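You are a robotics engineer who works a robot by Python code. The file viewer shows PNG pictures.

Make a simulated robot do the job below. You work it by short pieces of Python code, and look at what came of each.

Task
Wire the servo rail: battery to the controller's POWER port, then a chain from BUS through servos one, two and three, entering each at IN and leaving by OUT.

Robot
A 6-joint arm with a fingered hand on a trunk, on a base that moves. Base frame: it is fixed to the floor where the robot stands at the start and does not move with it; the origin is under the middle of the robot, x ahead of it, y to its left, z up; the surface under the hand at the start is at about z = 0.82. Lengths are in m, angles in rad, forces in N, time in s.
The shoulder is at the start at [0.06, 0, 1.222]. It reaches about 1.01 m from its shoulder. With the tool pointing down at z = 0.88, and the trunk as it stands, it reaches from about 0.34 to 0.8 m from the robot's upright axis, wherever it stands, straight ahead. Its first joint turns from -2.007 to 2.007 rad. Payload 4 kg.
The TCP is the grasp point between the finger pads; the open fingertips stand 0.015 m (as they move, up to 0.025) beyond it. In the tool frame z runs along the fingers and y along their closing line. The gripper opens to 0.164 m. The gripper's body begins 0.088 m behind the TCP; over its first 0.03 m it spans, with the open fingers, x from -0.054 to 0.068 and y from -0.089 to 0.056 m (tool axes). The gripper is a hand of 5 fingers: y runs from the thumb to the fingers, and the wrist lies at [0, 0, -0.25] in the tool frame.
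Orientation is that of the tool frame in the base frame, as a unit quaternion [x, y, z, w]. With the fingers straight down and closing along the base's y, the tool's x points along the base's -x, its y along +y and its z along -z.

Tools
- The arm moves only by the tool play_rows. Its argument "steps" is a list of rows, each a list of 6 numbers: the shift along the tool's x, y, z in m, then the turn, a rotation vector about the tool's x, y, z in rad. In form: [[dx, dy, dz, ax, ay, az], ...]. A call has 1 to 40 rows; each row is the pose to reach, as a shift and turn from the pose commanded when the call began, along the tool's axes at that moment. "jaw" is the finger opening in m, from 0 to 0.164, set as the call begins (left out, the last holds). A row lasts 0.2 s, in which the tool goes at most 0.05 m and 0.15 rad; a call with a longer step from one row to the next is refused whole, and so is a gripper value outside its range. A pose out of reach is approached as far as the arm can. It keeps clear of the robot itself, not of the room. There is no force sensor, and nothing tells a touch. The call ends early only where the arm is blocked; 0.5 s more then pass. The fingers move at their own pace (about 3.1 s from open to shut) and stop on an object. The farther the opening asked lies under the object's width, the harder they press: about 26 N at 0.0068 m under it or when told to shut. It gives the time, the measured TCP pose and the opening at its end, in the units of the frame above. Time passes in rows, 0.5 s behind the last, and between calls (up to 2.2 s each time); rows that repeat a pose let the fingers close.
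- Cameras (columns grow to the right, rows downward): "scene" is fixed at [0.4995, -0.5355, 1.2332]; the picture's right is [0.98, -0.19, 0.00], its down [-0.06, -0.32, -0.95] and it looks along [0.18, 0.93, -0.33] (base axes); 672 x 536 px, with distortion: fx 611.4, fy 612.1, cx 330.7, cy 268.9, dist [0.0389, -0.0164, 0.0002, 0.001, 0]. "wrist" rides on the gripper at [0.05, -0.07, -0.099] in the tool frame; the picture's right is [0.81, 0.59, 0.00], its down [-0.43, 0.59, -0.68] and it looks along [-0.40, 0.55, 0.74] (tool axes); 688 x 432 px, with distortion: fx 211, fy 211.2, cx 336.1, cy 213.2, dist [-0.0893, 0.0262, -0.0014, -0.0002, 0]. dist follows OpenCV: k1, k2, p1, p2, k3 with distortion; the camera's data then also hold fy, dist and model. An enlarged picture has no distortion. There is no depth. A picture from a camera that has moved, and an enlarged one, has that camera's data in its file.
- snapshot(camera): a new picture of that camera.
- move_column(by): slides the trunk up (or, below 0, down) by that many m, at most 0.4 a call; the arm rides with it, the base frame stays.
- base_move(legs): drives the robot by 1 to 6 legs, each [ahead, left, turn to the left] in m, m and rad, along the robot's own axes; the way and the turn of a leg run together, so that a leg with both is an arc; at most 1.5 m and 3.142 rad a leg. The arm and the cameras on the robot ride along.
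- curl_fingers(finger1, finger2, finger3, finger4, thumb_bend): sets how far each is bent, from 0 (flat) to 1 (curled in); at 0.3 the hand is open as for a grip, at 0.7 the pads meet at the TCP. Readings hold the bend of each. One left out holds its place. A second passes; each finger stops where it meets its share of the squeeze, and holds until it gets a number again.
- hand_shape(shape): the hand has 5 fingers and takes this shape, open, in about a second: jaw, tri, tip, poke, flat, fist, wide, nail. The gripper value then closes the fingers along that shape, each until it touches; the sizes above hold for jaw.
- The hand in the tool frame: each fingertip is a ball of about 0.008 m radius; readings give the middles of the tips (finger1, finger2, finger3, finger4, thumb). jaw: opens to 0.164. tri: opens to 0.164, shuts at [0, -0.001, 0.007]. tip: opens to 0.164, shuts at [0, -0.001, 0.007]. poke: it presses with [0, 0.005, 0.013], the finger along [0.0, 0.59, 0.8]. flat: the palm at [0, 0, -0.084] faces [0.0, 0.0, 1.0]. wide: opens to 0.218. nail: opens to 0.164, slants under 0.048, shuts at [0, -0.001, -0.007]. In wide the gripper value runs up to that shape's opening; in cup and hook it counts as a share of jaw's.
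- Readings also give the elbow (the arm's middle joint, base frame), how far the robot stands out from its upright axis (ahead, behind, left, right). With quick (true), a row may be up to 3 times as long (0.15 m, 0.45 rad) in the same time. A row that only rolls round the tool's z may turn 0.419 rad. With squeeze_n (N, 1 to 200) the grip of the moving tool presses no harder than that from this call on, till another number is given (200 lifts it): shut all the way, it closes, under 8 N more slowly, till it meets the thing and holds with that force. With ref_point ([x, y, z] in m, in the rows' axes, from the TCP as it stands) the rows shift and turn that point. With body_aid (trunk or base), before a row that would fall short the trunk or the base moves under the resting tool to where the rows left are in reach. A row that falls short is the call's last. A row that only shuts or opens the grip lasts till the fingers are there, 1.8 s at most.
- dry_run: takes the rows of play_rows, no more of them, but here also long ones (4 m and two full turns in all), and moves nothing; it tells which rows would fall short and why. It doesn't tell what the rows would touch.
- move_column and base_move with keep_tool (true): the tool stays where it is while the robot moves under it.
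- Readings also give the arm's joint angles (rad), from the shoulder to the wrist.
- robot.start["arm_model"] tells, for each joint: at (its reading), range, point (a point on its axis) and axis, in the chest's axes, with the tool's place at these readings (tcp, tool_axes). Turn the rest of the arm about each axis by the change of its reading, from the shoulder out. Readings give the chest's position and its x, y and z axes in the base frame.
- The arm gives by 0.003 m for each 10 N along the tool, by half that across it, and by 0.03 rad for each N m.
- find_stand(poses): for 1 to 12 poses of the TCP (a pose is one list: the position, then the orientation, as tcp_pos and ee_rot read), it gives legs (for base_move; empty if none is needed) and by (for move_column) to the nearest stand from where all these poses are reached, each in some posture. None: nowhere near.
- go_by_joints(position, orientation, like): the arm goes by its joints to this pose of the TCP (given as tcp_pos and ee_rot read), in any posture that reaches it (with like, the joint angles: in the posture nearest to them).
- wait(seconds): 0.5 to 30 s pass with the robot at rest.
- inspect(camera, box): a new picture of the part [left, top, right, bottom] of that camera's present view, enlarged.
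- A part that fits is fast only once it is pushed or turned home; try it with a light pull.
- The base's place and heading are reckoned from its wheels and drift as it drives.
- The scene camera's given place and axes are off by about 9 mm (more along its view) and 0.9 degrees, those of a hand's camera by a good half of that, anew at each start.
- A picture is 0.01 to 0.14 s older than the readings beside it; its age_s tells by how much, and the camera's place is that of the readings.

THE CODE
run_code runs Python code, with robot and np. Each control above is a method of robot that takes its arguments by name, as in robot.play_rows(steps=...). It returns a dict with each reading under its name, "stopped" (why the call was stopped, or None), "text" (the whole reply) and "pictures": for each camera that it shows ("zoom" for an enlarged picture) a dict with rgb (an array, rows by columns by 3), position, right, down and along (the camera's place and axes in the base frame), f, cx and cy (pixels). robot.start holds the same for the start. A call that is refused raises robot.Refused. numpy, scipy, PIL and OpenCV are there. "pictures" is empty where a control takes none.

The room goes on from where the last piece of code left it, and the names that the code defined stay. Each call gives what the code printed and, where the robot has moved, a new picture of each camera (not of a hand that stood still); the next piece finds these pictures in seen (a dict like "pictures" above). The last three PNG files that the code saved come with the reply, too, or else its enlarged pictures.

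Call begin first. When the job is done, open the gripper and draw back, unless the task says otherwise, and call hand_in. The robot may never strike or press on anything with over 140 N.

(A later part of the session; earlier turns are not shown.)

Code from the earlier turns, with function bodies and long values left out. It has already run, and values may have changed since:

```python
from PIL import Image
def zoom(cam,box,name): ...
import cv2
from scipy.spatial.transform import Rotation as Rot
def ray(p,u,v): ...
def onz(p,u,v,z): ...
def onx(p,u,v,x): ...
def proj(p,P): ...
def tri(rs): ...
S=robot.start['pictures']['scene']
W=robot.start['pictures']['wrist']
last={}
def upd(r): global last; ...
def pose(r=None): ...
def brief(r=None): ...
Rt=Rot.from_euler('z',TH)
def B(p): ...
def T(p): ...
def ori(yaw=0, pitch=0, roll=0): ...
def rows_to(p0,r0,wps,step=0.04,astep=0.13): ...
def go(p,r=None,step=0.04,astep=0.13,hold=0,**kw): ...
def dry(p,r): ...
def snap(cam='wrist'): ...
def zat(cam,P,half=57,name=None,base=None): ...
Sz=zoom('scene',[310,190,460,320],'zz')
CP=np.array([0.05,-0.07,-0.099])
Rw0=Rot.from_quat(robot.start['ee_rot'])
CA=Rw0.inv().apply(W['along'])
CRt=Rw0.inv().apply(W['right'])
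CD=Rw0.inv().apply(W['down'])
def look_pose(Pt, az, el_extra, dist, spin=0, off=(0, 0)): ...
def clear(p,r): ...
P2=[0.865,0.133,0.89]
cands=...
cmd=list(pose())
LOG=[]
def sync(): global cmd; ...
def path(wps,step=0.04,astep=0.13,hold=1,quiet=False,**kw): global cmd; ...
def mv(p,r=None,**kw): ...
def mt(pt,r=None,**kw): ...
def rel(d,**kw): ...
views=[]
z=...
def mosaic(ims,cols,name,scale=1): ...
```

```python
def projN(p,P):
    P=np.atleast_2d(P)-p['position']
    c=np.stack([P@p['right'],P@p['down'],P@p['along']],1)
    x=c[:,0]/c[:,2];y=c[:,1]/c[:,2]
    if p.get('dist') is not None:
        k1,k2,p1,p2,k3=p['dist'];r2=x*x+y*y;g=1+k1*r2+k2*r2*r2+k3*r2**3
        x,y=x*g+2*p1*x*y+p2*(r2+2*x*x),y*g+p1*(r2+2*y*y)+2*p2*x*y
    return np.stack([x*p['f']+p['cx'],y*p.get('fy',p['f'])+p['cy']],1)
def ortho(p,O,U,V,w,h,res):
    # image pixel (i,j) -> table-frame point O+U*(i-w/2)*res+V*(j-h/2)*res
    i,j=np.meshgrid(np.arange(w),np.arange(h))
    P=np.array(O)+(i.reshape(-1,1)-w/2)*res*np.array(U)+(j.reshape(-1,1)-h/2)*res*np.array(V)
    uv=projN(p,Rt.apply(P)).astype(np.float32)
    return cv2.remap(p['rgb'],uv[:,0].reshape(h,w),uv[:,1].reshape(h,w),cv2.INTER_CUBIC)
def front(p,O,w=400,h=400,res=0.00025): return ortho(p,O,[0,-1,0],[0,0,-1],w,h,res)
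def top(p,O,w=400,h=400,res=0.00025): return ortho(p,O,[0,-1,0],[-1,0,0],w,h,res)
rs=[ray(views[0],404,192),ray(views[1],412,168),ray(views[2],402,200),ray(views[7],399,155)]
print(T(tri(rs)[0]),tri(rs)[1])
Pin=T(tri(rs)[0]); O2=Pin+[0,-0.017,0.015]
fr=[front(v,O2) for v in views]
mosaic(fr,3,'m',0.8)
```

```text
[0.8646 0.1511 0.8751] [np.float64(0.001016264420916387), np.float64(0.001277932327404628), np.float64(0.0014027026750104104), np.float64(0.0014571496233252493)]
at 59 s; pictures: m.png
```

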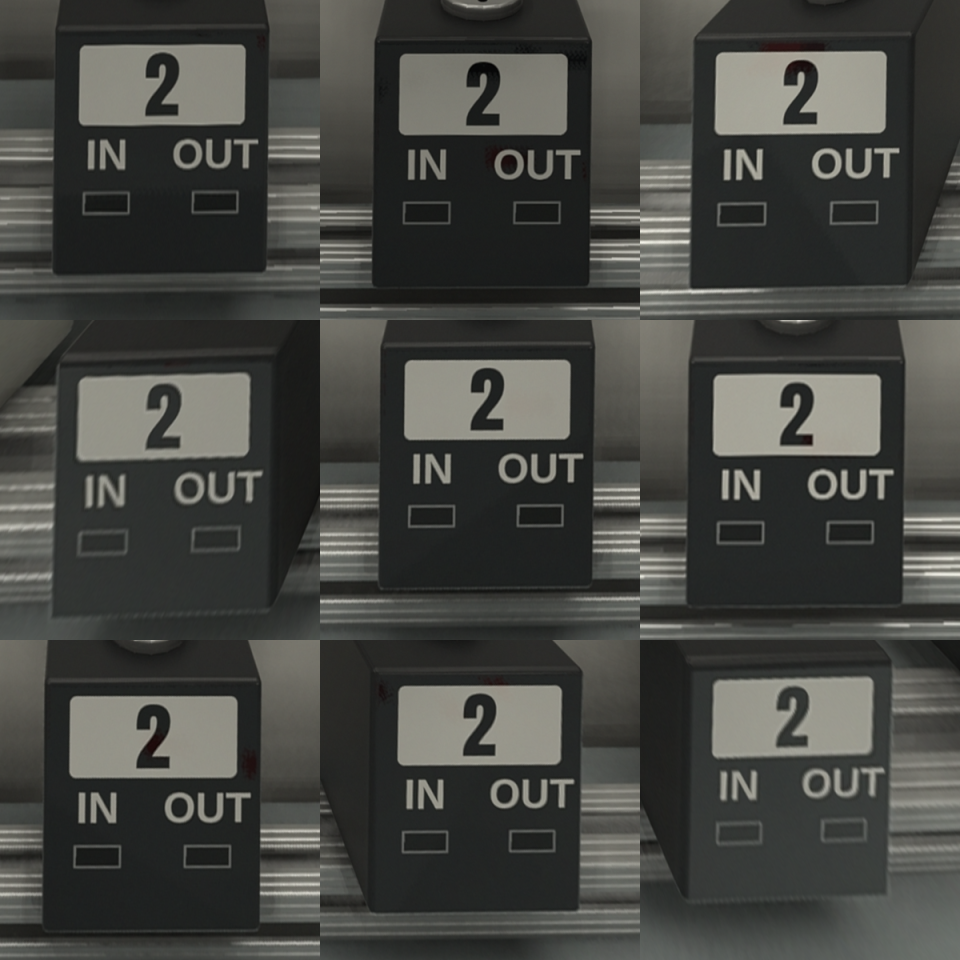

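```python
from scipy.optimize import least_squares
def gray(a): return cv2.cvtColor(a,cv2.COLOR_RGB2GRAY).astype(np.float32)
ref=gray(fr[1]); x0,y0,x1,y1=80,58,332,300
tm=ref[y0:y1,x0:x1]
pts_ref=np.array([[133,266],[271,266],[100,68],[310,68],[100,168],[310,168]],float)
obs=[]
for v,f in zip(views,fr):
    g=gray(f); m=cv2.matchTemplate(g,tm,cv2.TM_CCOEFF_NORMED); _,s,_,loc=cv2.minMaxLoc(m)
    Hm=np.array([[1,0,loc[0]],[0,1,loc[1]],[0,0,1]],np.float32)
    cc,Hm=cv2.findTransformECC(tm,g,Hm,cv2.MOTION_HOMOGRAPHY,(3,200,1e-7),None,5)
    q=cv2.perspectiveTransform((pts_ref-[x0,y0])[None].astype(np.float32),Hm)[0]
    P=O2+np.outer(q[:,0]-200,[0,-1,0])*0.00025+np.outer(q[:,1]-200,[0,0,-1])*0.00025
    uv=projN(v,Rt.apply(P))
    # horn screws
    Ot=np.array([0.889,0.134,0.934]); tp=top(v,Ot,200,200,0.00025); g=gray(tp)
    k=np.zeros((81,81),np.float32)
    cv2.circle(k,(40,40),38,1,-1)
    for a in range(4): cv2.circle(k,(int(40+25*np.cos(a*np.pi/2)),int(40+25*np.sin(a*np.pi/2))),5,0,-1)
    m=cv2.matchTemplate(g,k,cv2.TM_CCOEFF_NORMED); _,s2,_,loc=cv2.minMaxLoc(m)
    obs.append(uv); print(round(s,2),round(cc,3),round(s2,2),loc)
def campose(pr,x):
    p,r=pr
    Rc=Rot.from_rotvec(x[3:6]).as_matrix()@np.stack([CRt,CD,CA],1)
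    M=r.as_matrix()@Rc
    return dict(position=p+r.apply(CP+x[:3]),right=M[:,0],down=M[:,1],along=M[:,2])
u_,s_,vt_=np.linalg.svd(np.stack([CRt,CD,CA],1)); CM=u_@vt_; CRt,CD,CA=CM.T
def given(v):
    M=np.stack([v['right'],v['down'],v['along']],1)@CM.T
    r=Rot.from_matrix(M); return (v['position']-r.apply(CP),r)
Pref=O2+np.outer(pts_ref[:,0]-200,[0,-1,0])*0.00025+np.outer(pts_ref[:,1]-200,[0,0,-1])*0.00025
for src in ['tcp','cmd','given']:
    prs=[given(v) if src=='given' else v[src] for v in views]
    def f(x):
        P=Rt.apply(x[6:24].reshape(6,3)); out=[]
        for k,(v,pr,o) in enumerate(zip(views,prs,obs)):
            d=x[24+6*k:30+6*k]
            c={**v,**campose((pr[0]+d[:3],Rot.from_rotvec(d[3:])*pr[1]),x)}
            out+=list(((projN(c,P)-o)/0.5).ravel()); out+=list(d[:3]/0.0007)+list(d[3:]/0.002)
        out+=list(x[:3]/0.005)+list(x[3:6]/0.01)
        return np.array(out)
    s=least_squares(f,np.r_[np.zeros(6),Pref.ravel(),np.zeros(6*len(views))],x_scale=0.001)
    C=np.linalg.inv(s.jac.T@s.jac)
    d=s.x[24:].reshape(-1,6)
    print(src,'cost',round(2*s.cost,1),'cam mm',s.x[:3]*1000,'deg',np.degrees(s.x[3:6]),'sd',np.sqrt(np.diag(C))[:9]*1000)
    print(s.x[6:24].reshape(6,3)[:2].ravel(),'rms',d[:,:3].std(0)*1000,np.degrees(d[:,3:].std(0)))
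```

```text
0.97 0.996 0.46 (61, 74)
1.0 1.0 0.45 (61, 92)
0.95 0.997 0.44 (61, 83)
0.92 0.993 0.44 (68, 83)
0.95 0.997 0.47 (66, 63)
0.99 0.996 0.49 (54, 90)
0.99 0.997 0.46 (49, 92)
0.92 0.997 0.44 (64, 74)
0.82 0.99 0.43 (62, 72)
tcp cost 14.7 cam mm [ 3.0693 -0.4984  6.2606] deg [ 0.1098 -0.7487  0.2581] sd [1.3314 1.4994 2.1972 2.4748 2.5    4.9326 0.548  0.5357 1.1915]
[0.8654 0.1482 0.8688 0.8657 0.1138 0.8688] rms [0.3131 0.217  0.281 ] [0.0275 0.0318 0.0336]
cmd cost 41.6 cam mm [2.2155 1.1631 6.8636] deg [ 0.0144 -0.9308  0.4637] sd [1.3282 1.4929 2.1835 2.4724 2.5058 4.9188 0.5458 0.5338 1.1841]
[0.8653 0.1471 0.8692 0.8657 0.1129 0.8693] rms [0.4809 0.8772 0.43  ] [0.0561 0.0438 0.0714]
given cost 20.8 cam mm [1.2885 0.3602 6.0406] deg [ 0.2756 -0.8079  0.113 ] sd [1.3241 1.493  2.1947 2.4713 2.5064 4.9383 0.5467 0.5348 1.1902]
[0.8652 0.1486 0.8708 0.8657 0.1144 0.8708] rms [0.477  0.3861 0.4397] [0.0371 0.0473 0.0276]
at 59 s; pictures: none, as the robot has not moved
```

```python
XC=np.array([0.0023,0,0.0062,*np.radians([0.17,-0.78,0.2])])
def avgpose(v):
    a=v['tcp'];b=given(v)
    return (0.6*a[0]+0.4*b[0], a[1]*Rot.from_rotvec(0.4*(a[1].inv()*b[1]).as_rotvec()))
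def cal(v): return {**v,**campose(avgpose(v),XC)}
def wsnap():
    r=robot.snapshot(camera='wrist'); w=r['pictures']['wrist']; w['tcp']=pose(); return w
def wz(Pt,half=57,name=None,base=None):
    w=base or wsnap()
    z=zat('wrist',B(Pt),half,name,base=cal(w)); z['tcp']=pose(); z['raw']=dict(z)
    return {**cal(z),'raw':z['raw']}
for v in views: v['wide']['tcp']=v['tcp']
for n,(u,v) in dict(bat=(329,237),pw=(358,256),bus=(374,267),s1i=(470,329),s1o=(486,339),s3i=(553,383),s3o=(575,398)).items():
    o,d=ray(S,u,v);o=T(o);d=T(d); print(n,o+d*(0.857-o[0])/d[0])
DV={}
for nm,P in [('ctl',[0.865,0.30,0.885]),('bat',[0.865,0.43,0.885]),('s1',[0.865,-0.015,0.885]),('s3',[0.865,-0.17,0.885])]:
    DV[nm]=[]
    for c in ([(-30,15,0.28,0),(0,25,0.27,0),(30,15,0.28,0)] if nm in('ctl','bat') else [(30,15,0.28,0),(0,25,0.27,0),(-30,15,0.28,0)]):
        p,r=look_pose(P,c[0],c[1],c[2],c[3],off=(0,-0.1))
        d=dry(p,r)
        if not clear(p,r) or 'every row' not in d: print('skip',nm,c,clear(p,r),d[:100]); continue
        mv(p,r,hold=3); DV[nm].append(wz(P,70))
mosaic([v['rgb'] for k in DV for v in DV[k]],3,'m',0.55)
```

```text
bat [0.857  0.4692 0.884 ]
pw [0.857  0.3365 0.8818]
bus [0.857  0.273  0.8797]
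s1i [ 0.857  -0.0086  0.8764]
s1o [ 0.857  -0.0436  0.8765]
s3i [ 0.857  -0.1667  0.874 ]
s3o [ 0.857  -0.2004  0.8727]
  at [0.7683 0.3561 0.9859] err mm [-0.5 -0.4  1.4] deg [ 0.17 -0.06 -0.32] w 0.1643
  at [0.7459 0.3003 0.9608] err mm [-0.7 -0.5  1.9] deg [ 0.22 -0.03  0.02] w 0.1643
  at [0.7683 0.2449 0.9865] err mm [0.3 0.  2. ] deg [ 0.18 -0.16 -0.15] w 0.1643
  at [0.7712 0.4874 0.9865] err mm [2.4 0.9 2. ] deg [ 0.31 -0.07 -0.21] w 0.1643
  at [0.7488 0.433  0.9613] err mm [2.1 2.2 2.4] deg [-0.06 -0.08 -0.15] w 0.1643
  at [0.7679 0.3752 0.9876] err mm [-0.1  0.3  3.1] deg [ 0.46 -0.03  0.  ] w 0.1643
  at [ 0.7668 -0.0661  0.9833] err mm [-1.2  4.1 -1.2] deg [ 0.47 -0.02 -0.11] w 0.1643
  at [ 0.7463 -0.0122  0.9589] err mm [-0.4  2.1  0. ] deg [ 0.09 -0.31 -0.27] w 0.1643
  at [0.7685 0.0439 0.986 ] err mm [-0.3  2.4  1.5] deg [-0.04  0.14  0.16] w 0.1643
  at [ 0.7656 -0.2248  0.9879] err mm [-2.4  0.3  3.4] deg [ 0.    0.02 -0.16] w 0.1643
  at [ 0.7457 -0.1687  0.9604] err mm [-0.9  0.5  1.5] deg [ 0.03 -0.   -0.28] w 0.1643
  at [ 0.7682 -0.1135  0.9877] err mm [-0.5  0.   3.2] deg [ 0.23 -0.14 -0.21] w 0.1643
at 83 s; pictures: scene, wrist, m.png
```

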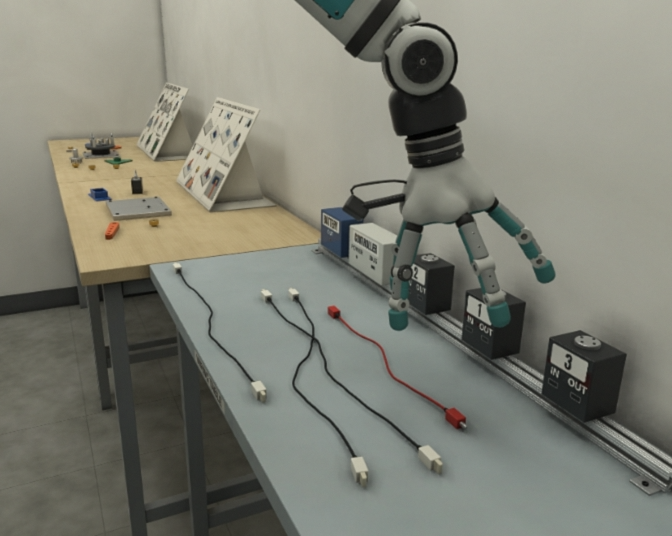

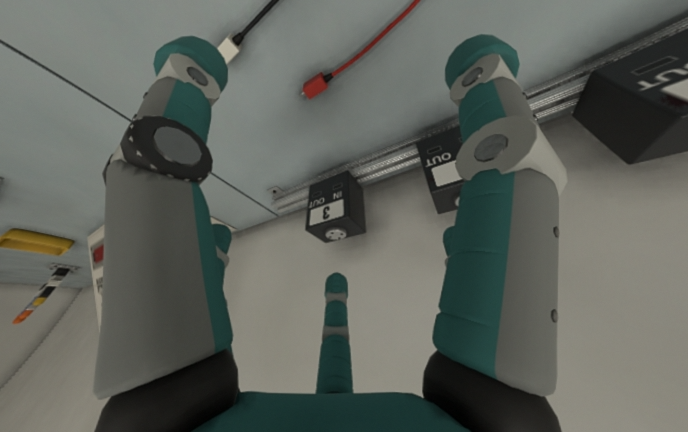

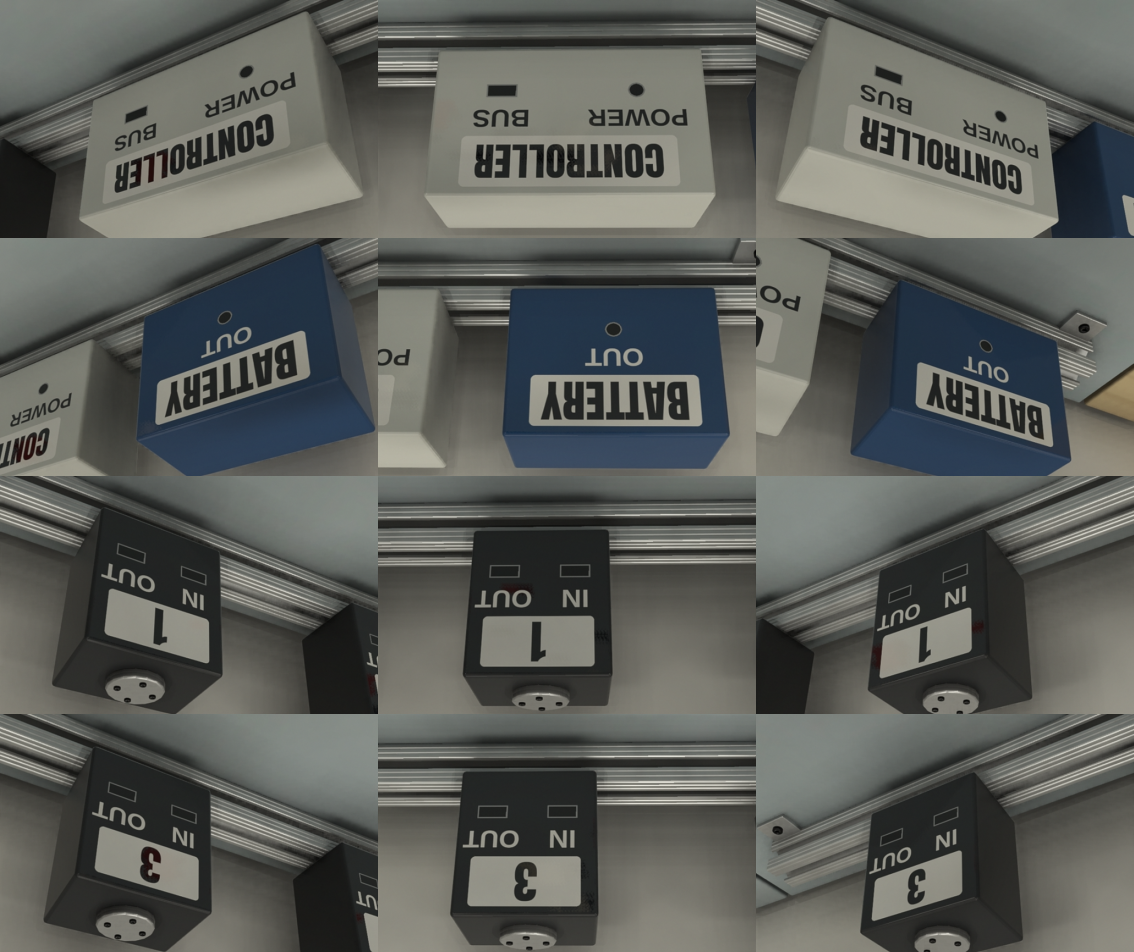

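```python
m={'ctl':{'BUS':[(136,114),(502,91),(888,75)],'PWR':[(246,71),(636,90),(1001,116)]},
   'bat':{'BAT':[(224,317),(613,329),(986,346)]},
   's1':{'1O':[(131,553),(504,571),(902,595)],'1I':[(193,575),(575,570),(955,573)]},
   's3':{'3O':[(122,792),(492,812),(891,837)],'3I':[(183,814),(562,811),(945,816)]}}
SK={}
for ri,k in enumerate(['ctl','bat','s1','s3']):
    for n,ps in m[k].items():
        P,e=tri([ray(v,(u-378*i)/0.55,(vv-238*ri)/0.55) for i,(v,(u,vv)) in enumerate(zip(DV[k],ps))])
        SK[n]=T(P); print(n,T(P),np.round(np.array(e)*1000,1))
for n,i in [('2I',0),('2O',1)]:
    P,e=tri([ray(cal(v),*o[i]) for v,o in zip(views,obs)]); SK[n]=T(P); print(n,T(P),np.round(np.array(e)*1000,1))
mt([0.62,0.0,1.08],ori(yaw=-54))
SZ={}
for n,box in dict(a=[315,210,427,299],b=[400,255,512,344],c=[500,330,612,419]).items(): SZ[n]=zoom('scene',box,'z'+n)
```

```text
BUS [0.8644 0.2686 0.8696] [0.2 0.2 0.2]
PWR [0.8631 0.3334 0.8698] [0.2 0.1 0.3]
BAT [0.8612 0.4517 0.871 ] [0.3 0.5 0.2]
1O [ 0.8693 -0.0455  0.8689] [1.2 0.7 1. ]
1I [ 0.8679 -0.0113  0.8691] [0.7 0.4 0.4]
3O [ 0.8687 -0.2062  0.871 ] [0.3 0.4 0.3]
3I [ 0.8686 -0.1721  0.8705] [0.1 0.1 0.1]
2I [0.8654 0.1484 0.8697] [0.5 0.3 0.3 0.6 0.3 0.  0.7 0.4 0.1]
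2O [0.8659 0.1141 0.8697] [0.5 0.2 0.3 0.5 0.3 0.1 0.7 0.5 0.1]
  at [0.6209 0.0002 1.081 ] err mm [0.9 0.2 1. ] deg [ 0.19 -0.13 -0.18] w 0.1643
at 85 s; pictures: scene, wrist, za.png, zb.png, zc.png
```

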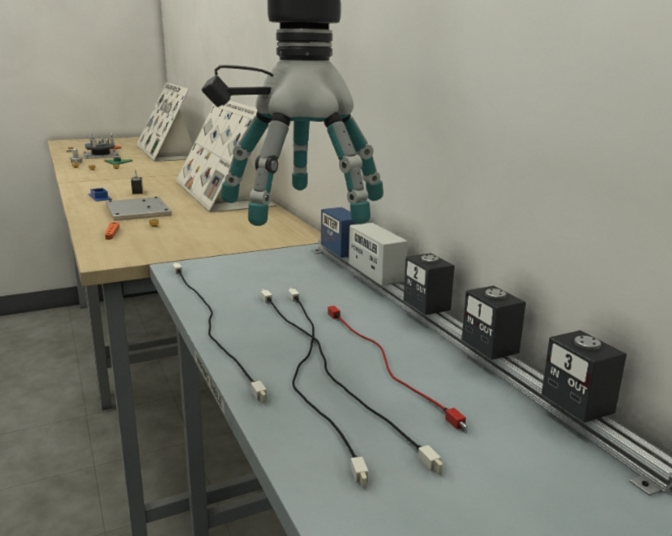

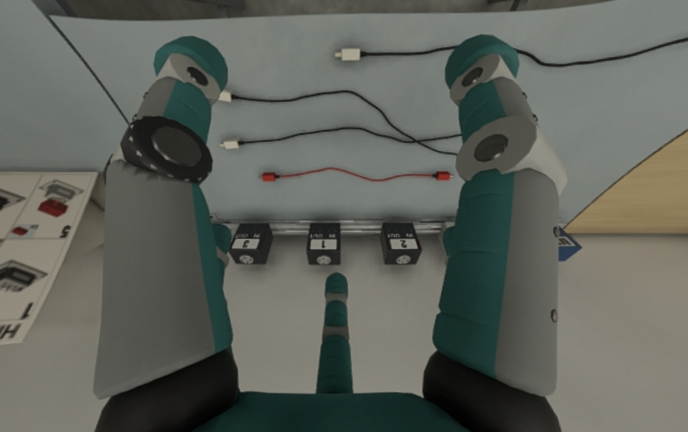

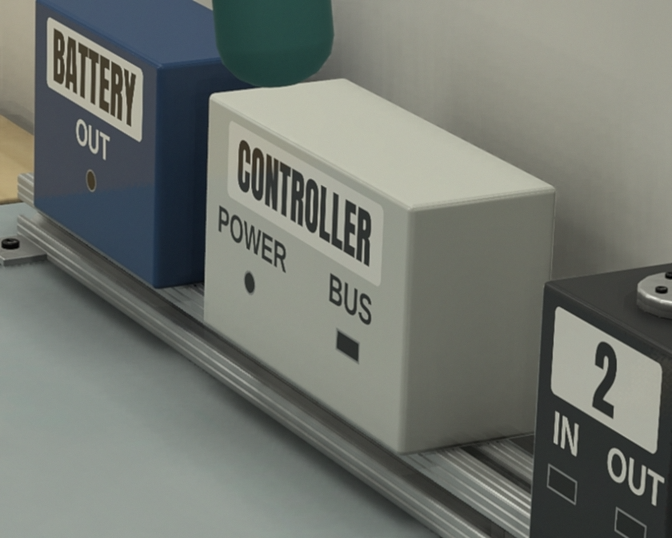

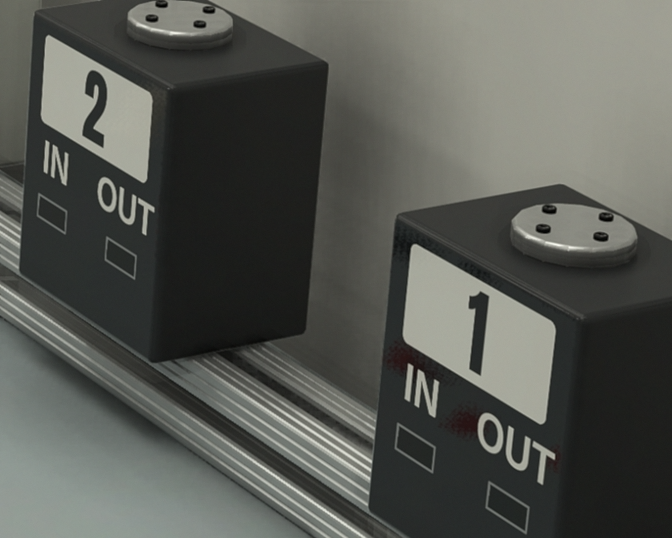

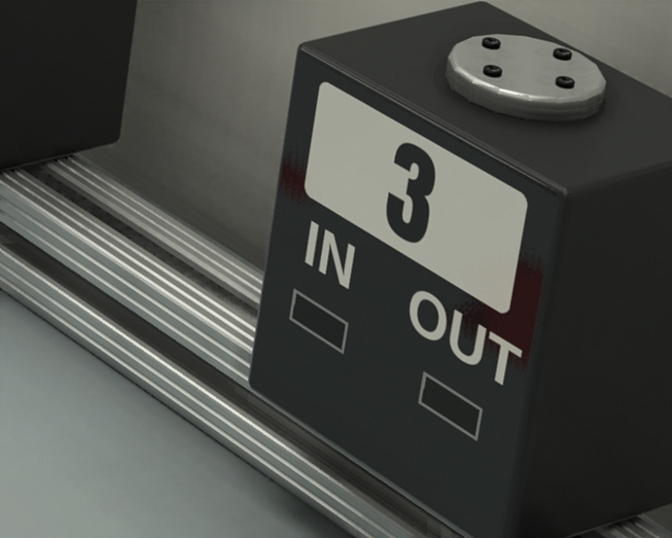

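```python
w=cal(wsnap())
PL={}
for n,(u,v) in dict(Rn=(268,177),Rf=(443,176),An=(351,55),Bn=(230,144)).items():
    PL[n]=T(onz(w,u,v,0.83)); print(n,PL[n])
PV={}
for nm in ['Bn','Rf']:
    PV[nm]=[]
    for c in [(0,0,0.22,0),(55,0,0.22,0),(-55,0,0.22,0),(0,-22,0.22,0)]:
        p,r=look_pose(PL[nm],c[0],c[1],c[2],c[3],off=(0,-0.1))
        d=dry(p,r)
        if not clear(p,r) or 'every row' not in d: print('skip',nm,c,clear(p,r),d[:100]); continue
        mv(p,r,hold=3); PV[nm].append(wz(PL[nm],40))
    mosaic([v['rgb'] for v in PV[nm]],2,'m'+nm,1)
```

```text
Rn [ 0.7584 -0.1358  0.83  ]
Rf [0.7551 0.2042 0.83  ]
An [0.5639 0.0181 0.83  ]
Bn [ 0.6891 -0.1889  0.83  ]
  at [ 0.6416 -0.1859  0.9083] err mm [-1.5  2.2  1.3] deg [ 0.19 -0.13 -0.23] w 0.1643
  at [ 0.6604 -0.2263  0.9068] err mm [-1.6 -0.1 -0.2] deg [ 0.33 -0.15 -0.04] w 0.1643
  at [ 0.6628 -0.1499  0.907 ] err mm [-0.5  0.8  0. ] deg [-0.05 -0.16  0.1 ] w 0.1643
  at [ 0.6753 -0.187   0.9185] err mm [ 0.1  1.2 -0.1] deg [ 0.09 -0.03 -0.17] w 0.1643
  at [0.7098 0.2055 0.909 ] err mm [0.7 0.5 2. ] deg [ 0.03 -0.16 -0.23] w 0.1643
  at [0.7293 0.1681 0.9088] err mm [1.2 1.1 1.8] deg [ 0.13  0.1  -0.38] w 0.1643
  at [0.7296 0.2427 0.9086] err mm [0.2 0.3 1.6] deg [ 0.16 -0.05 -0.38] w 0.1643
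  at [0.742  0.2068 0.9187] err mm [0.7 1.8 0.1] deg [ 0.01 -0.13 -0.27] w 0.1643
at 107 s; pictures: scene, wrist, mBn.png, mRf.png
```

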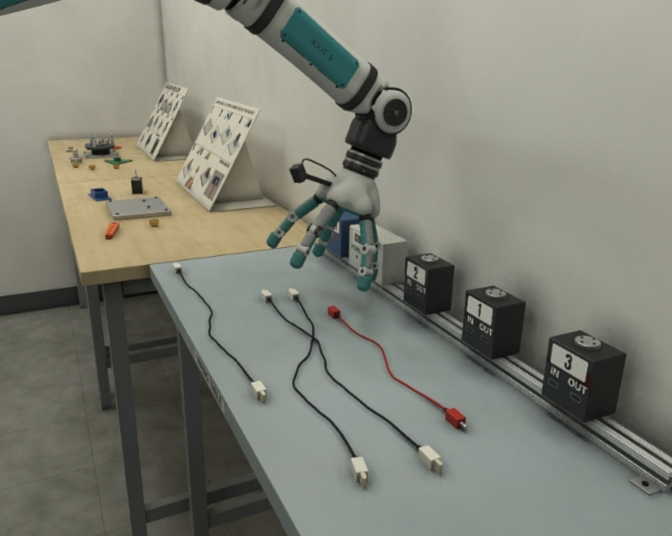

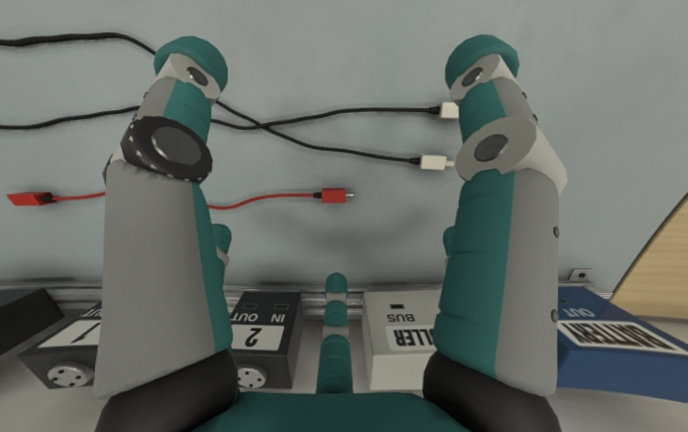

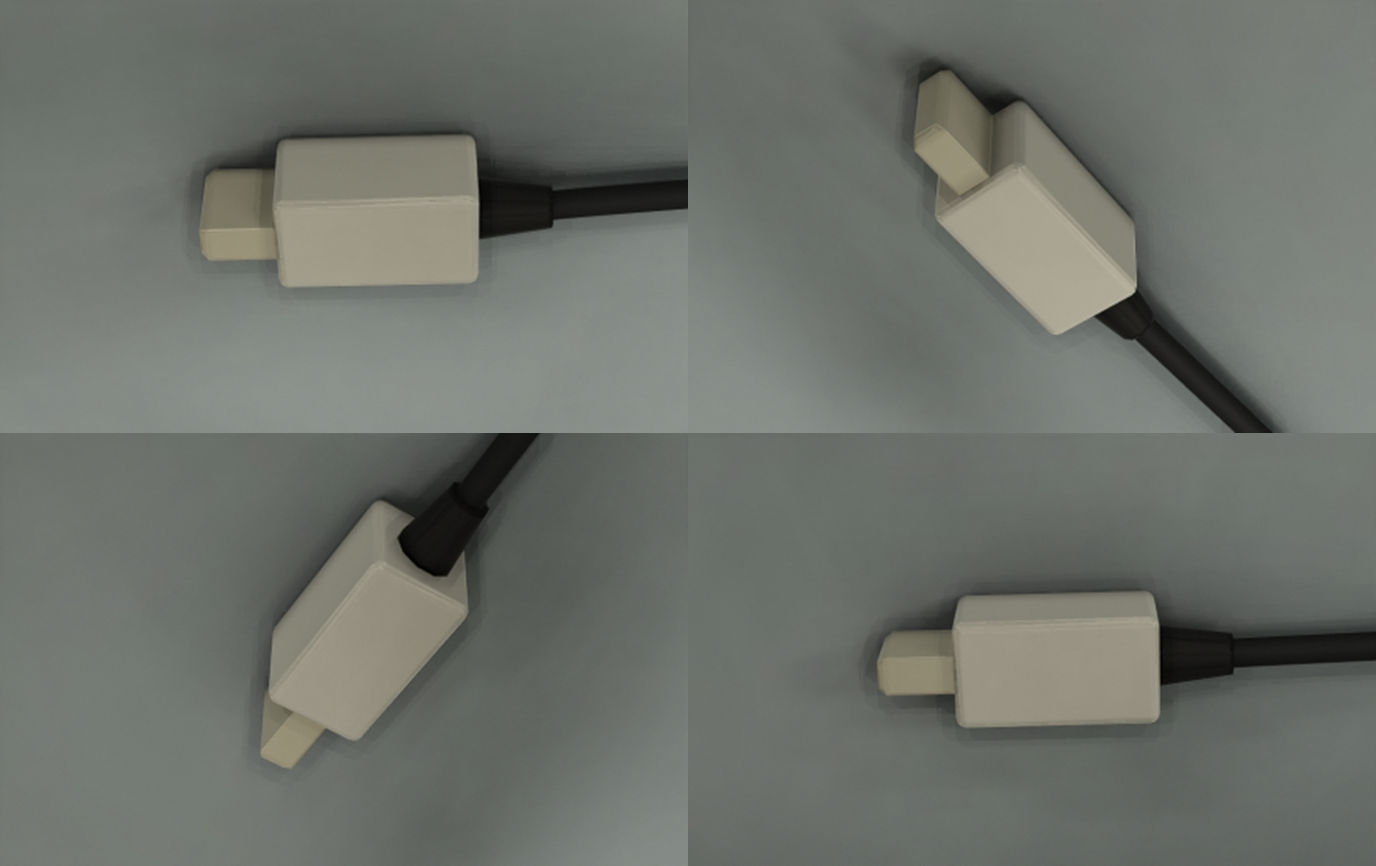

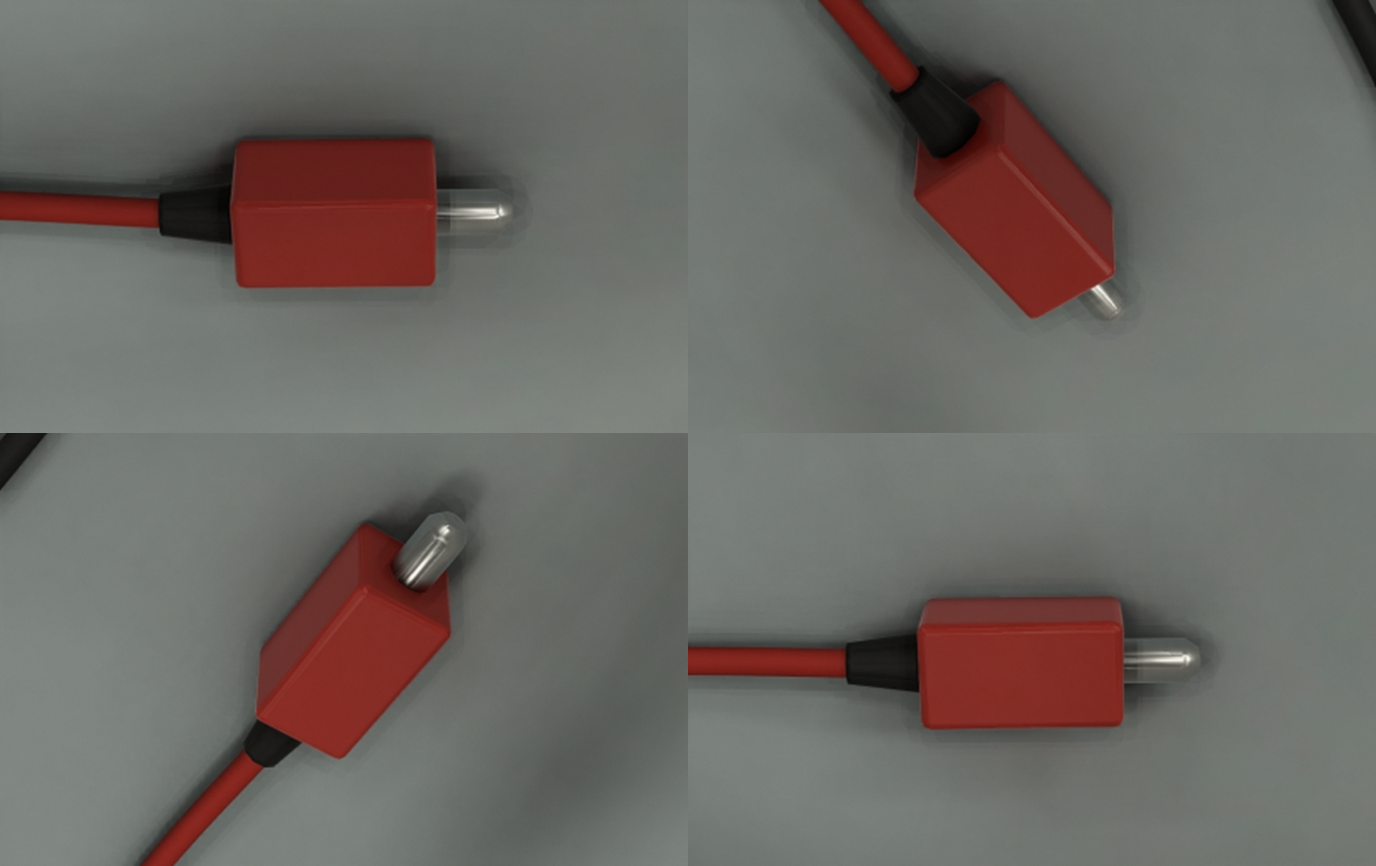

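```python
def mtri(vs,ps):
    rs=[ray(v,p[0]-688*(i%2),p[1]-433*(i//2)) for i,(v,p) in enumerate(zip(vs,ps)) if p is not None]
    P,e=tri(rs); return T(P),np.round(np.array(e)*1000,1)
Bc={'topFN':[(274,205),(1018,167),(269,697),(953,628)],'topFF':[(279,288),(934,217),(356,743),(957,728)],
'topRN':[(480,201),(1139,289),(379,564),(1161,621)],'topRF':[(479,284),(1056,337),(470,610),(1160,724)],
'botFN':[(279,137),(1020,98),(273,630),(959,595)],'botRN':[(475,134),(1135,222),(381,498),(1155,590)],
'bladeTN':[(199,230),(938,124),(259,752),(877,657)],'bladeTF':[(201,261),(913,147),(289,770),(878,695)],'bladeBN':[(204,170),(948,68),None,(883,631)],
'relief':[(553,207),(1143,330),(470,495),(1234,653)]}
for k,ps in Bc.items(): print(k,*mtri(PV['Bn'],ps))
Rc={'topRN':[(230,207),(1001,148),(255,717),(918,627)],'topRF':[(236,288),(913,195),(340,760),(922,730)],'topFN':[(438,205),(1116,271),(366,586),(1125,624)],'topFF':[(435,287),(1031,320),(452,633),(1123,727)],
'botRN':[(237,139),(1000,78),(260,650),(924,598)],'botFN':[(433,138),(1113,206),(365,520),(1120,597)],'tip':[(515,211),(1120,316),(453,517),(1202,660)]}
for k,ps in Rc.items(): print(k,*mtri(PV['Rf'],ps))
mt([0.62,0.0,1.08],ori(yaw=-54))
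SZ['d']=zoom('scene',[375,415,487,504],'zd')
SZ['e']=zoom('scene',[255,265,367,354],'ze')
```

```text
topFN [ 0.6849 -0.1978  0.833 ] [0.5 0.2 0.7 0.7]
topFF [ 0.6974 -0.1976  0.8333] [0.5 0.4 0.4 0.6]
topRN [ 0.6841 -0.1739  0.833 ] [0.8 0.7 0.6 0.7]
topRF [ 0.6967 -0.1734  0.833 ] [0.8 0.5 0.7 0.7]
botFN [ 0.6848 -0.1979  0.8196] [0.6 0.2 0.5 0.4]
botRN [ 0.6841 -0.1738  0.8197] [0.7 0.6 0.4 0.3]
bladeTN [ 0.6893 -0.207   0.8318] [0.6 0.2 0.6 0.3]
bladeTF [ 0.6935 -0.2068  0.8327] [0.4 0.4 0.5 0.6]
bladeBN [ 0.6891 -0.2071  0.8208] [0.4 0.4 0.6]
relief [ 0.6897 -0.1642  0.8272] [0.4 0.2 0.7 0.7]
topRN [0.7504 0.1914 0.834 ] [0.6 0.6 0.5 0.5]
topRF [0.763  0.1914 0.8335] [0.5 0.5 0.4 0.6]
topFN [0.7504 0.2151 0.8331] [0.1 0.3 0.  0.3]
topFF [0.7629 0.2152 0.8333] [0.2 0.2 0.4 0.4]
botRN [0.7505 0.1912 0.8202] [0.3 0.4 0.4 0.5]
botFN [0.7504 0.215  0.82  ] [0.3 0.2 0.2 0.4]
tip [0.7561 0.225  0.8273] [0.4 0.5 0.6 0.7]
  at [0.6191 0.0007 1.0813] err mm [-0.9  0.7  1.3] deg [ 0.1  -0.06 -0.29] w 0.1643
at 109 s; pictures: scene, wrist, zd.png, ze.png
```

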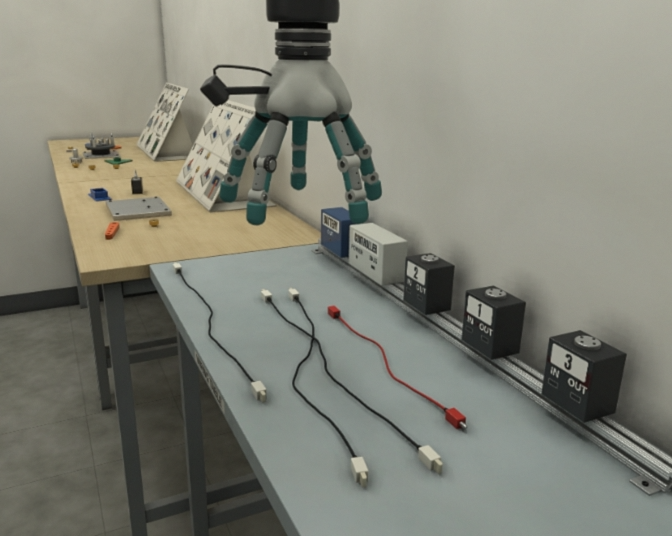

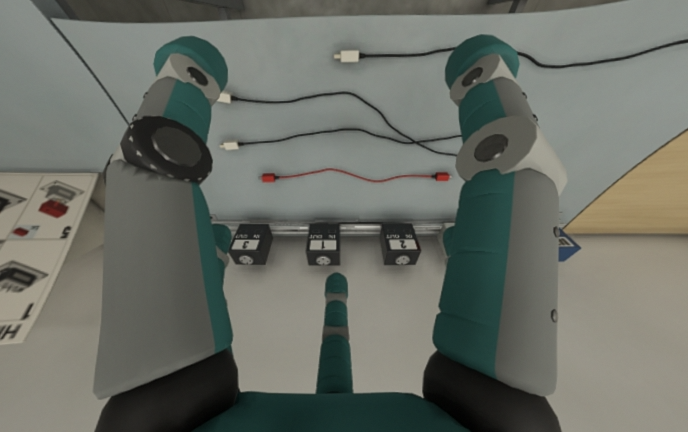

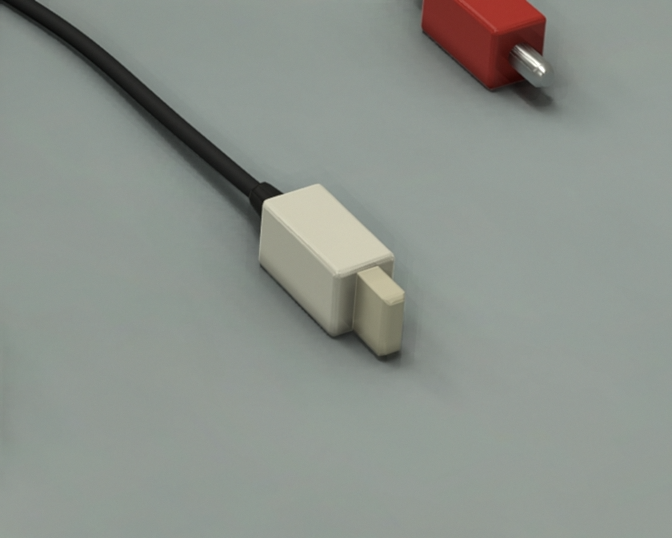

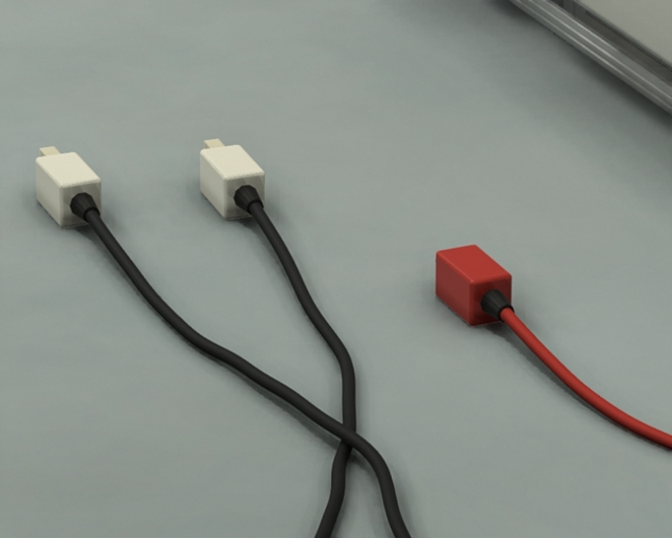

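```python
SO=[('a',SK['BAT'],(91,181)),('a',SK['PWR'],(250,282)),('a',SK['BUS'],(347.5,346)),('b',SK['2I'],(52,214)),('b',SK['2O'],(121,258)),('b',SK['1I'],(415,448)),('b',SK['1O'],(507.5,507.5)),('c',SK['3I'],(318.5,321)),('c',SK['3O'],(450,406)),
('d',[0.6848,-0.1978,0.8333],(336,277)),('d',[0.6975,-0.1976,0.8333],(396,256)),('d',[0.6841,-0.1739,0.8333],(262,201)),('d',[0.6968,-0.1736,0.8333],(320,182)),('d',[0.6848,-0.1978,0.8197],(333,338)),
('e',[0.7504,0.2151,0.8334],(435,251)),('e',[0.7630,0.2151,0.8334],(475,244)),('e',[0.7630,0.1913,0.8334],(513,277)),('e',[0.7504,0.1913,0.8200],(471,327))]
def scal(p,x=None):
    x=XS if x is None else x
    r=Rot.from_rotvec(x[3:])
    return {**p,'position':S['position']+x[:3],'right':r.apply(S['right']),'down':r.apply(S['down']),'along':r.apply(S['along'])}
def f(x):
    return np.r_[np.concatenate([(projN(scal(SZ[k],x),B(P))[0]-uv)/2 for k,P,uv in SO]),x[:3]/0.015,x[3:]/0.02]
s=least_squares(f,np.zeros(6),x_scale=0.001); XS=s.x
print(XS[:3]*1000,np.degrees(XS[3:])); print(np.round(f(XS)[:-6].reshape(-1,2).T*2,1))
SC=scal(S)
def sz(Pt,half=56,name=None):
    z=zat('scene',B(Pt),half,name,base=SC); return scal(z)
for n,(k,u,v) in dict(Bf=('e',67,168),Cf=('e',232,161)).items(): print(n,T(onz(scal(SZ[k]),u,v,0.8334)))
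for n,(u,v) in dict(A_far=(177,268),A_near=(259,390),C_near=(360,469),R_near=(455,417)).items(): print(n,T(onz(SC,u,v,0.827)))
for n,(u,v) in dict(corner=(151,264),edge=(298,535)).items(): print(n,T(onz(SC,u,v,0.82)))
def tablemap(p=None,name='map',res=0.001):
    p=p or scal(snap('scene'))
    im=ortho(p,[0.70,0.13,0.823],[0,-1,0],[-1,0,0],int(1.0/res),int(0.44/res),res).copy()
    for t in np.arange(-0.3,0.61,0.1):
        x=int((0.63-t)/res); cv2.line(im,(x,0),(x,8),(255,255,0),1); cv2.putText(im,'%.1f'%t,(x-12,20),0,0.4,(255,255,0))
    for n in np.arange(0.5,0.91,0.1):
        y=int((0.92-n)/res); cv2.line(im,(0,y),(8,y),(255,255,0),1); cv2.putText(im,'%.1f'%n,(10,y+4),0,0.4,(255,255,0))
    Image.fromarray(im).save(name+'.png')
tablemap()
```

```text
[ 1.0769 -5.6739  8.5681] [-0.9832 -0.6431 -0.1007]
[[-2.2 -1.1  2.1 -0.2  0.2  0.7  4.9 -1.  -1.4  1.   1.  -1.2 -0.7 -1.4  0.2  1.1 -0.7 -1.1]
 [-3.7  0.9  1.4  0.1  1.   1.4  2.2 -1.  -2.7 -1.4  1.  -1.   0.1  1.7  0.2  0.4 -1.   0.8]]
Bf [0.6755 0.3128 0.8334]
Cf [0.7223 0.2994 0.8334]
A_far [0.5599 0.5179 0.827 ]
A_near [0.5653 0.0173 0.827 ]
C_near [ 0.6134 -0.1733  0.827 ]
R_near [ 0.7619 -0.1326  0.827 ]
corner [0.5195 0.5814 0.82  ]
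edge [ 0.5231 -0.2256  0.82  ]
at 109 s; pictures: map.png
```

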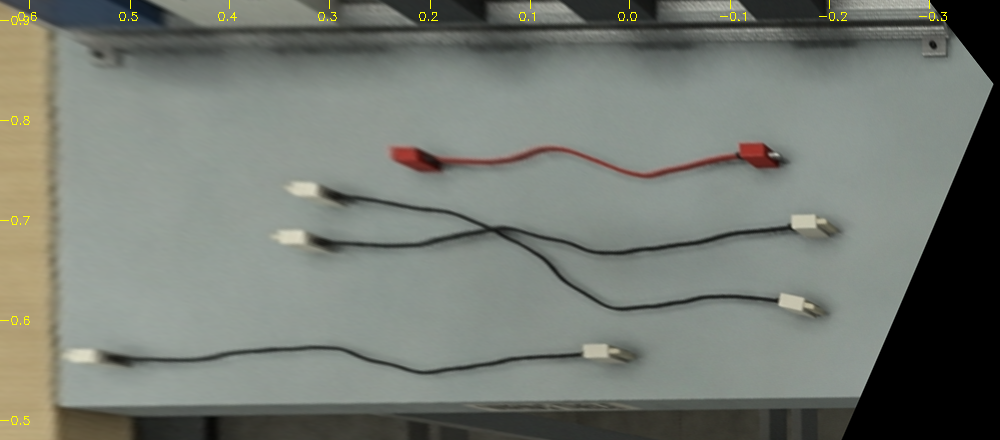

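```python
def curl(**kw):
    r=upd(robot.curl_fingers(**kw)); return r
def wait(s): return upd(robot.wait(seconds=s))
def tips():
    print('bend',last['bend'],'w',last['gripper_width']); print(np.array(last['fingertips'])*1000)
curl(finger1=1.0,finger4=1.0); wait(4)
curl(finger2=0.70,finger3=0.70,thumb_bend=0.58); wait(3); tips()
mt([0.62,-0.15,1.05],ori(yaw=-8))
def sidegrid(name,plane='xz',res=0.00025,w=640,h=640):
    p,r=pose(); z=sz(T(p+r.apply([0,0,-0.045])),half=115)
    U=Rt.inv().apply(r.apply([-1,0,0] if plane=='xz' else [0,1,0]));V=Rt.inv().apply(r.apply([0,0,1]))
    im=ortho(z,T(p+r.apply([0,0,-0.05])),U,V,w,h,res).copy()
    for k in range(-8,9):
        c=(255,0,0) if k==0 else (255,255,0)
        x=int(w/2+k*0.01/res); y=int(h/2+(0.05+k*0.01)/res)
        for kk in range(-13,4):
            cv2.circle(im,(x,int(h/2+(0.05+kk*0.01)/res)),1,(255,0,0) if (k==0 or kk==0) else (255,255,0),-1)
    Image.fromarray(im).save(name+'.png')
sidegrid('g1')
mt([0.62,-0.15,1.05],ori(yaw=-98))
sidegrid('g2','yz')
```

```text
bend [0.75, 0.67, 0.67, 0.75, 0.57] w 0.023
[[  5.8   1.4  -4.2]
 [  7.6   9.4   9.1]
 [ -7.1  10.2   9.6]
 [ -5.3   0.7  -3.3]
 [  0.  -34.8   7.1]]
  at [ 0.6191 -0.1478  1.0504] err mm [-0.9  2.2  0.4] deg [ 0.2  -0.16 -0.19] w 0.0231
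  at [ 0.6188 -0.1495  1.0506] err mm [-1.2  0.5  0.6] deg [ 0.03 -0.25 -0.15] w 0.0231
at 124 s; pictures: scene, wrist, g1.png, g2.png
```

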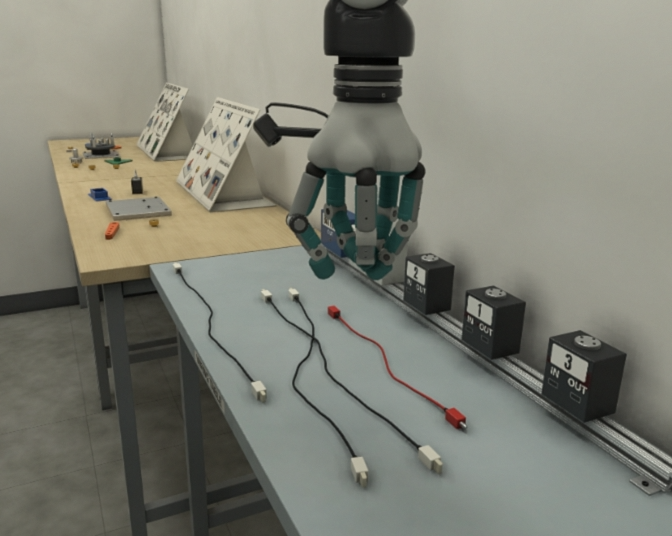

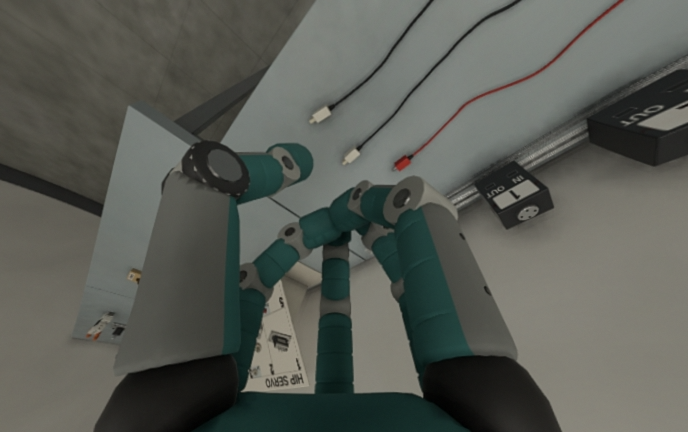

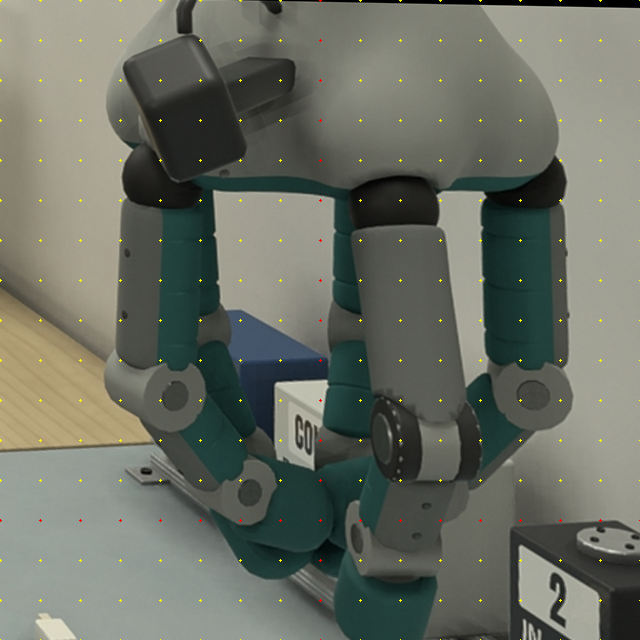

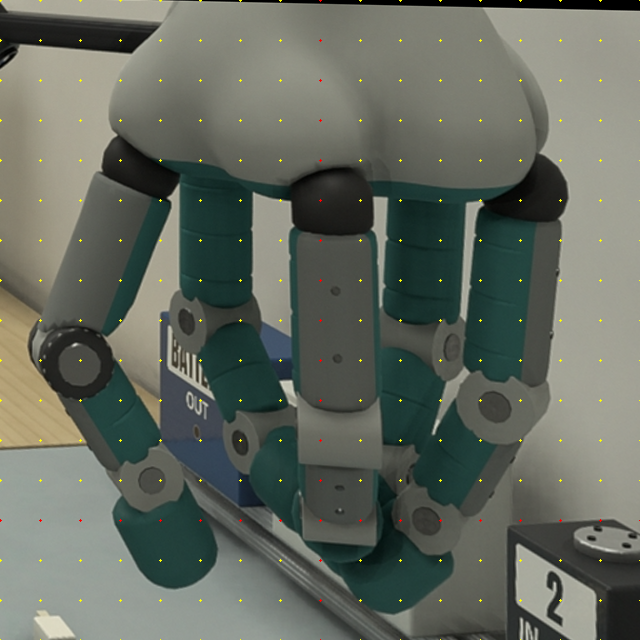

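```python
curl(finger1=0.5,finger4=0.5,finger2=0.5,finger3=0.5,thumb_bend=0.5); wait(1.5); tips()
curl(finger4=1.0); wait(3); tips()
curl(finger1=1.0); wait(3); tips()
curl(finger2=0.70,finger3=0.70,thumb_bend=0.58); wait(3); tips()
sidegrid('g2','yz')
mt([0.62,-0.15,1.05],ori(yaw=-8))
sidegrid('g1')
```

```text
bend [0.5, 0.5, 0.5, 0.5, 0.5] w 0.0425
[[ 46.3 -14.7   6.4]
 [ 29.3  38.1   6.2]
 [-28.7  38.5   7.5]
 [-47.1 -14.8   6.8]
 [  0.  -49.    7.2]]
bend [0.5, 0.5, 0.5, 1.0, 0.5] w 0.0426
[[ 46.3 -14.7   6.4]
 [ 29.3  38.1   6.2]
 [-28.7  38.5   7.5]
 [ 19.3   6.2 -47.2]
 [  0.  -49.    7.2]]
bend [0.9, 0.5, 0.5, 1.0, 0.5] w 0.0509
[[-14.8   4.6 -27.9]
 [ 29.3  38.1   6.2]
 [-28.7  38.5   7.5]
 [ 20.5   6.5 -52.2]
 [  0.  -49.    7.2]]
bend [0.9, 0.68, 0.69, 1.0, 0.58] w 0.0367
[[-14.8   4.6 -27.9]
 [  6.6   8.2   7.6]
 [ -7.7   6.9   7.7]
 [ 20.5   6.5 -52.2]
 [ -0.4 -31.2   5. ]]
  at [ 0.6176 -0.1502  1.051 ] err mm [-2.4 -0.2  1. ] deg [ 0.23 -0.04 -0.31] w 0.0367
at 142 s; pictures: scene, wrist, g2.png, g1.png
```

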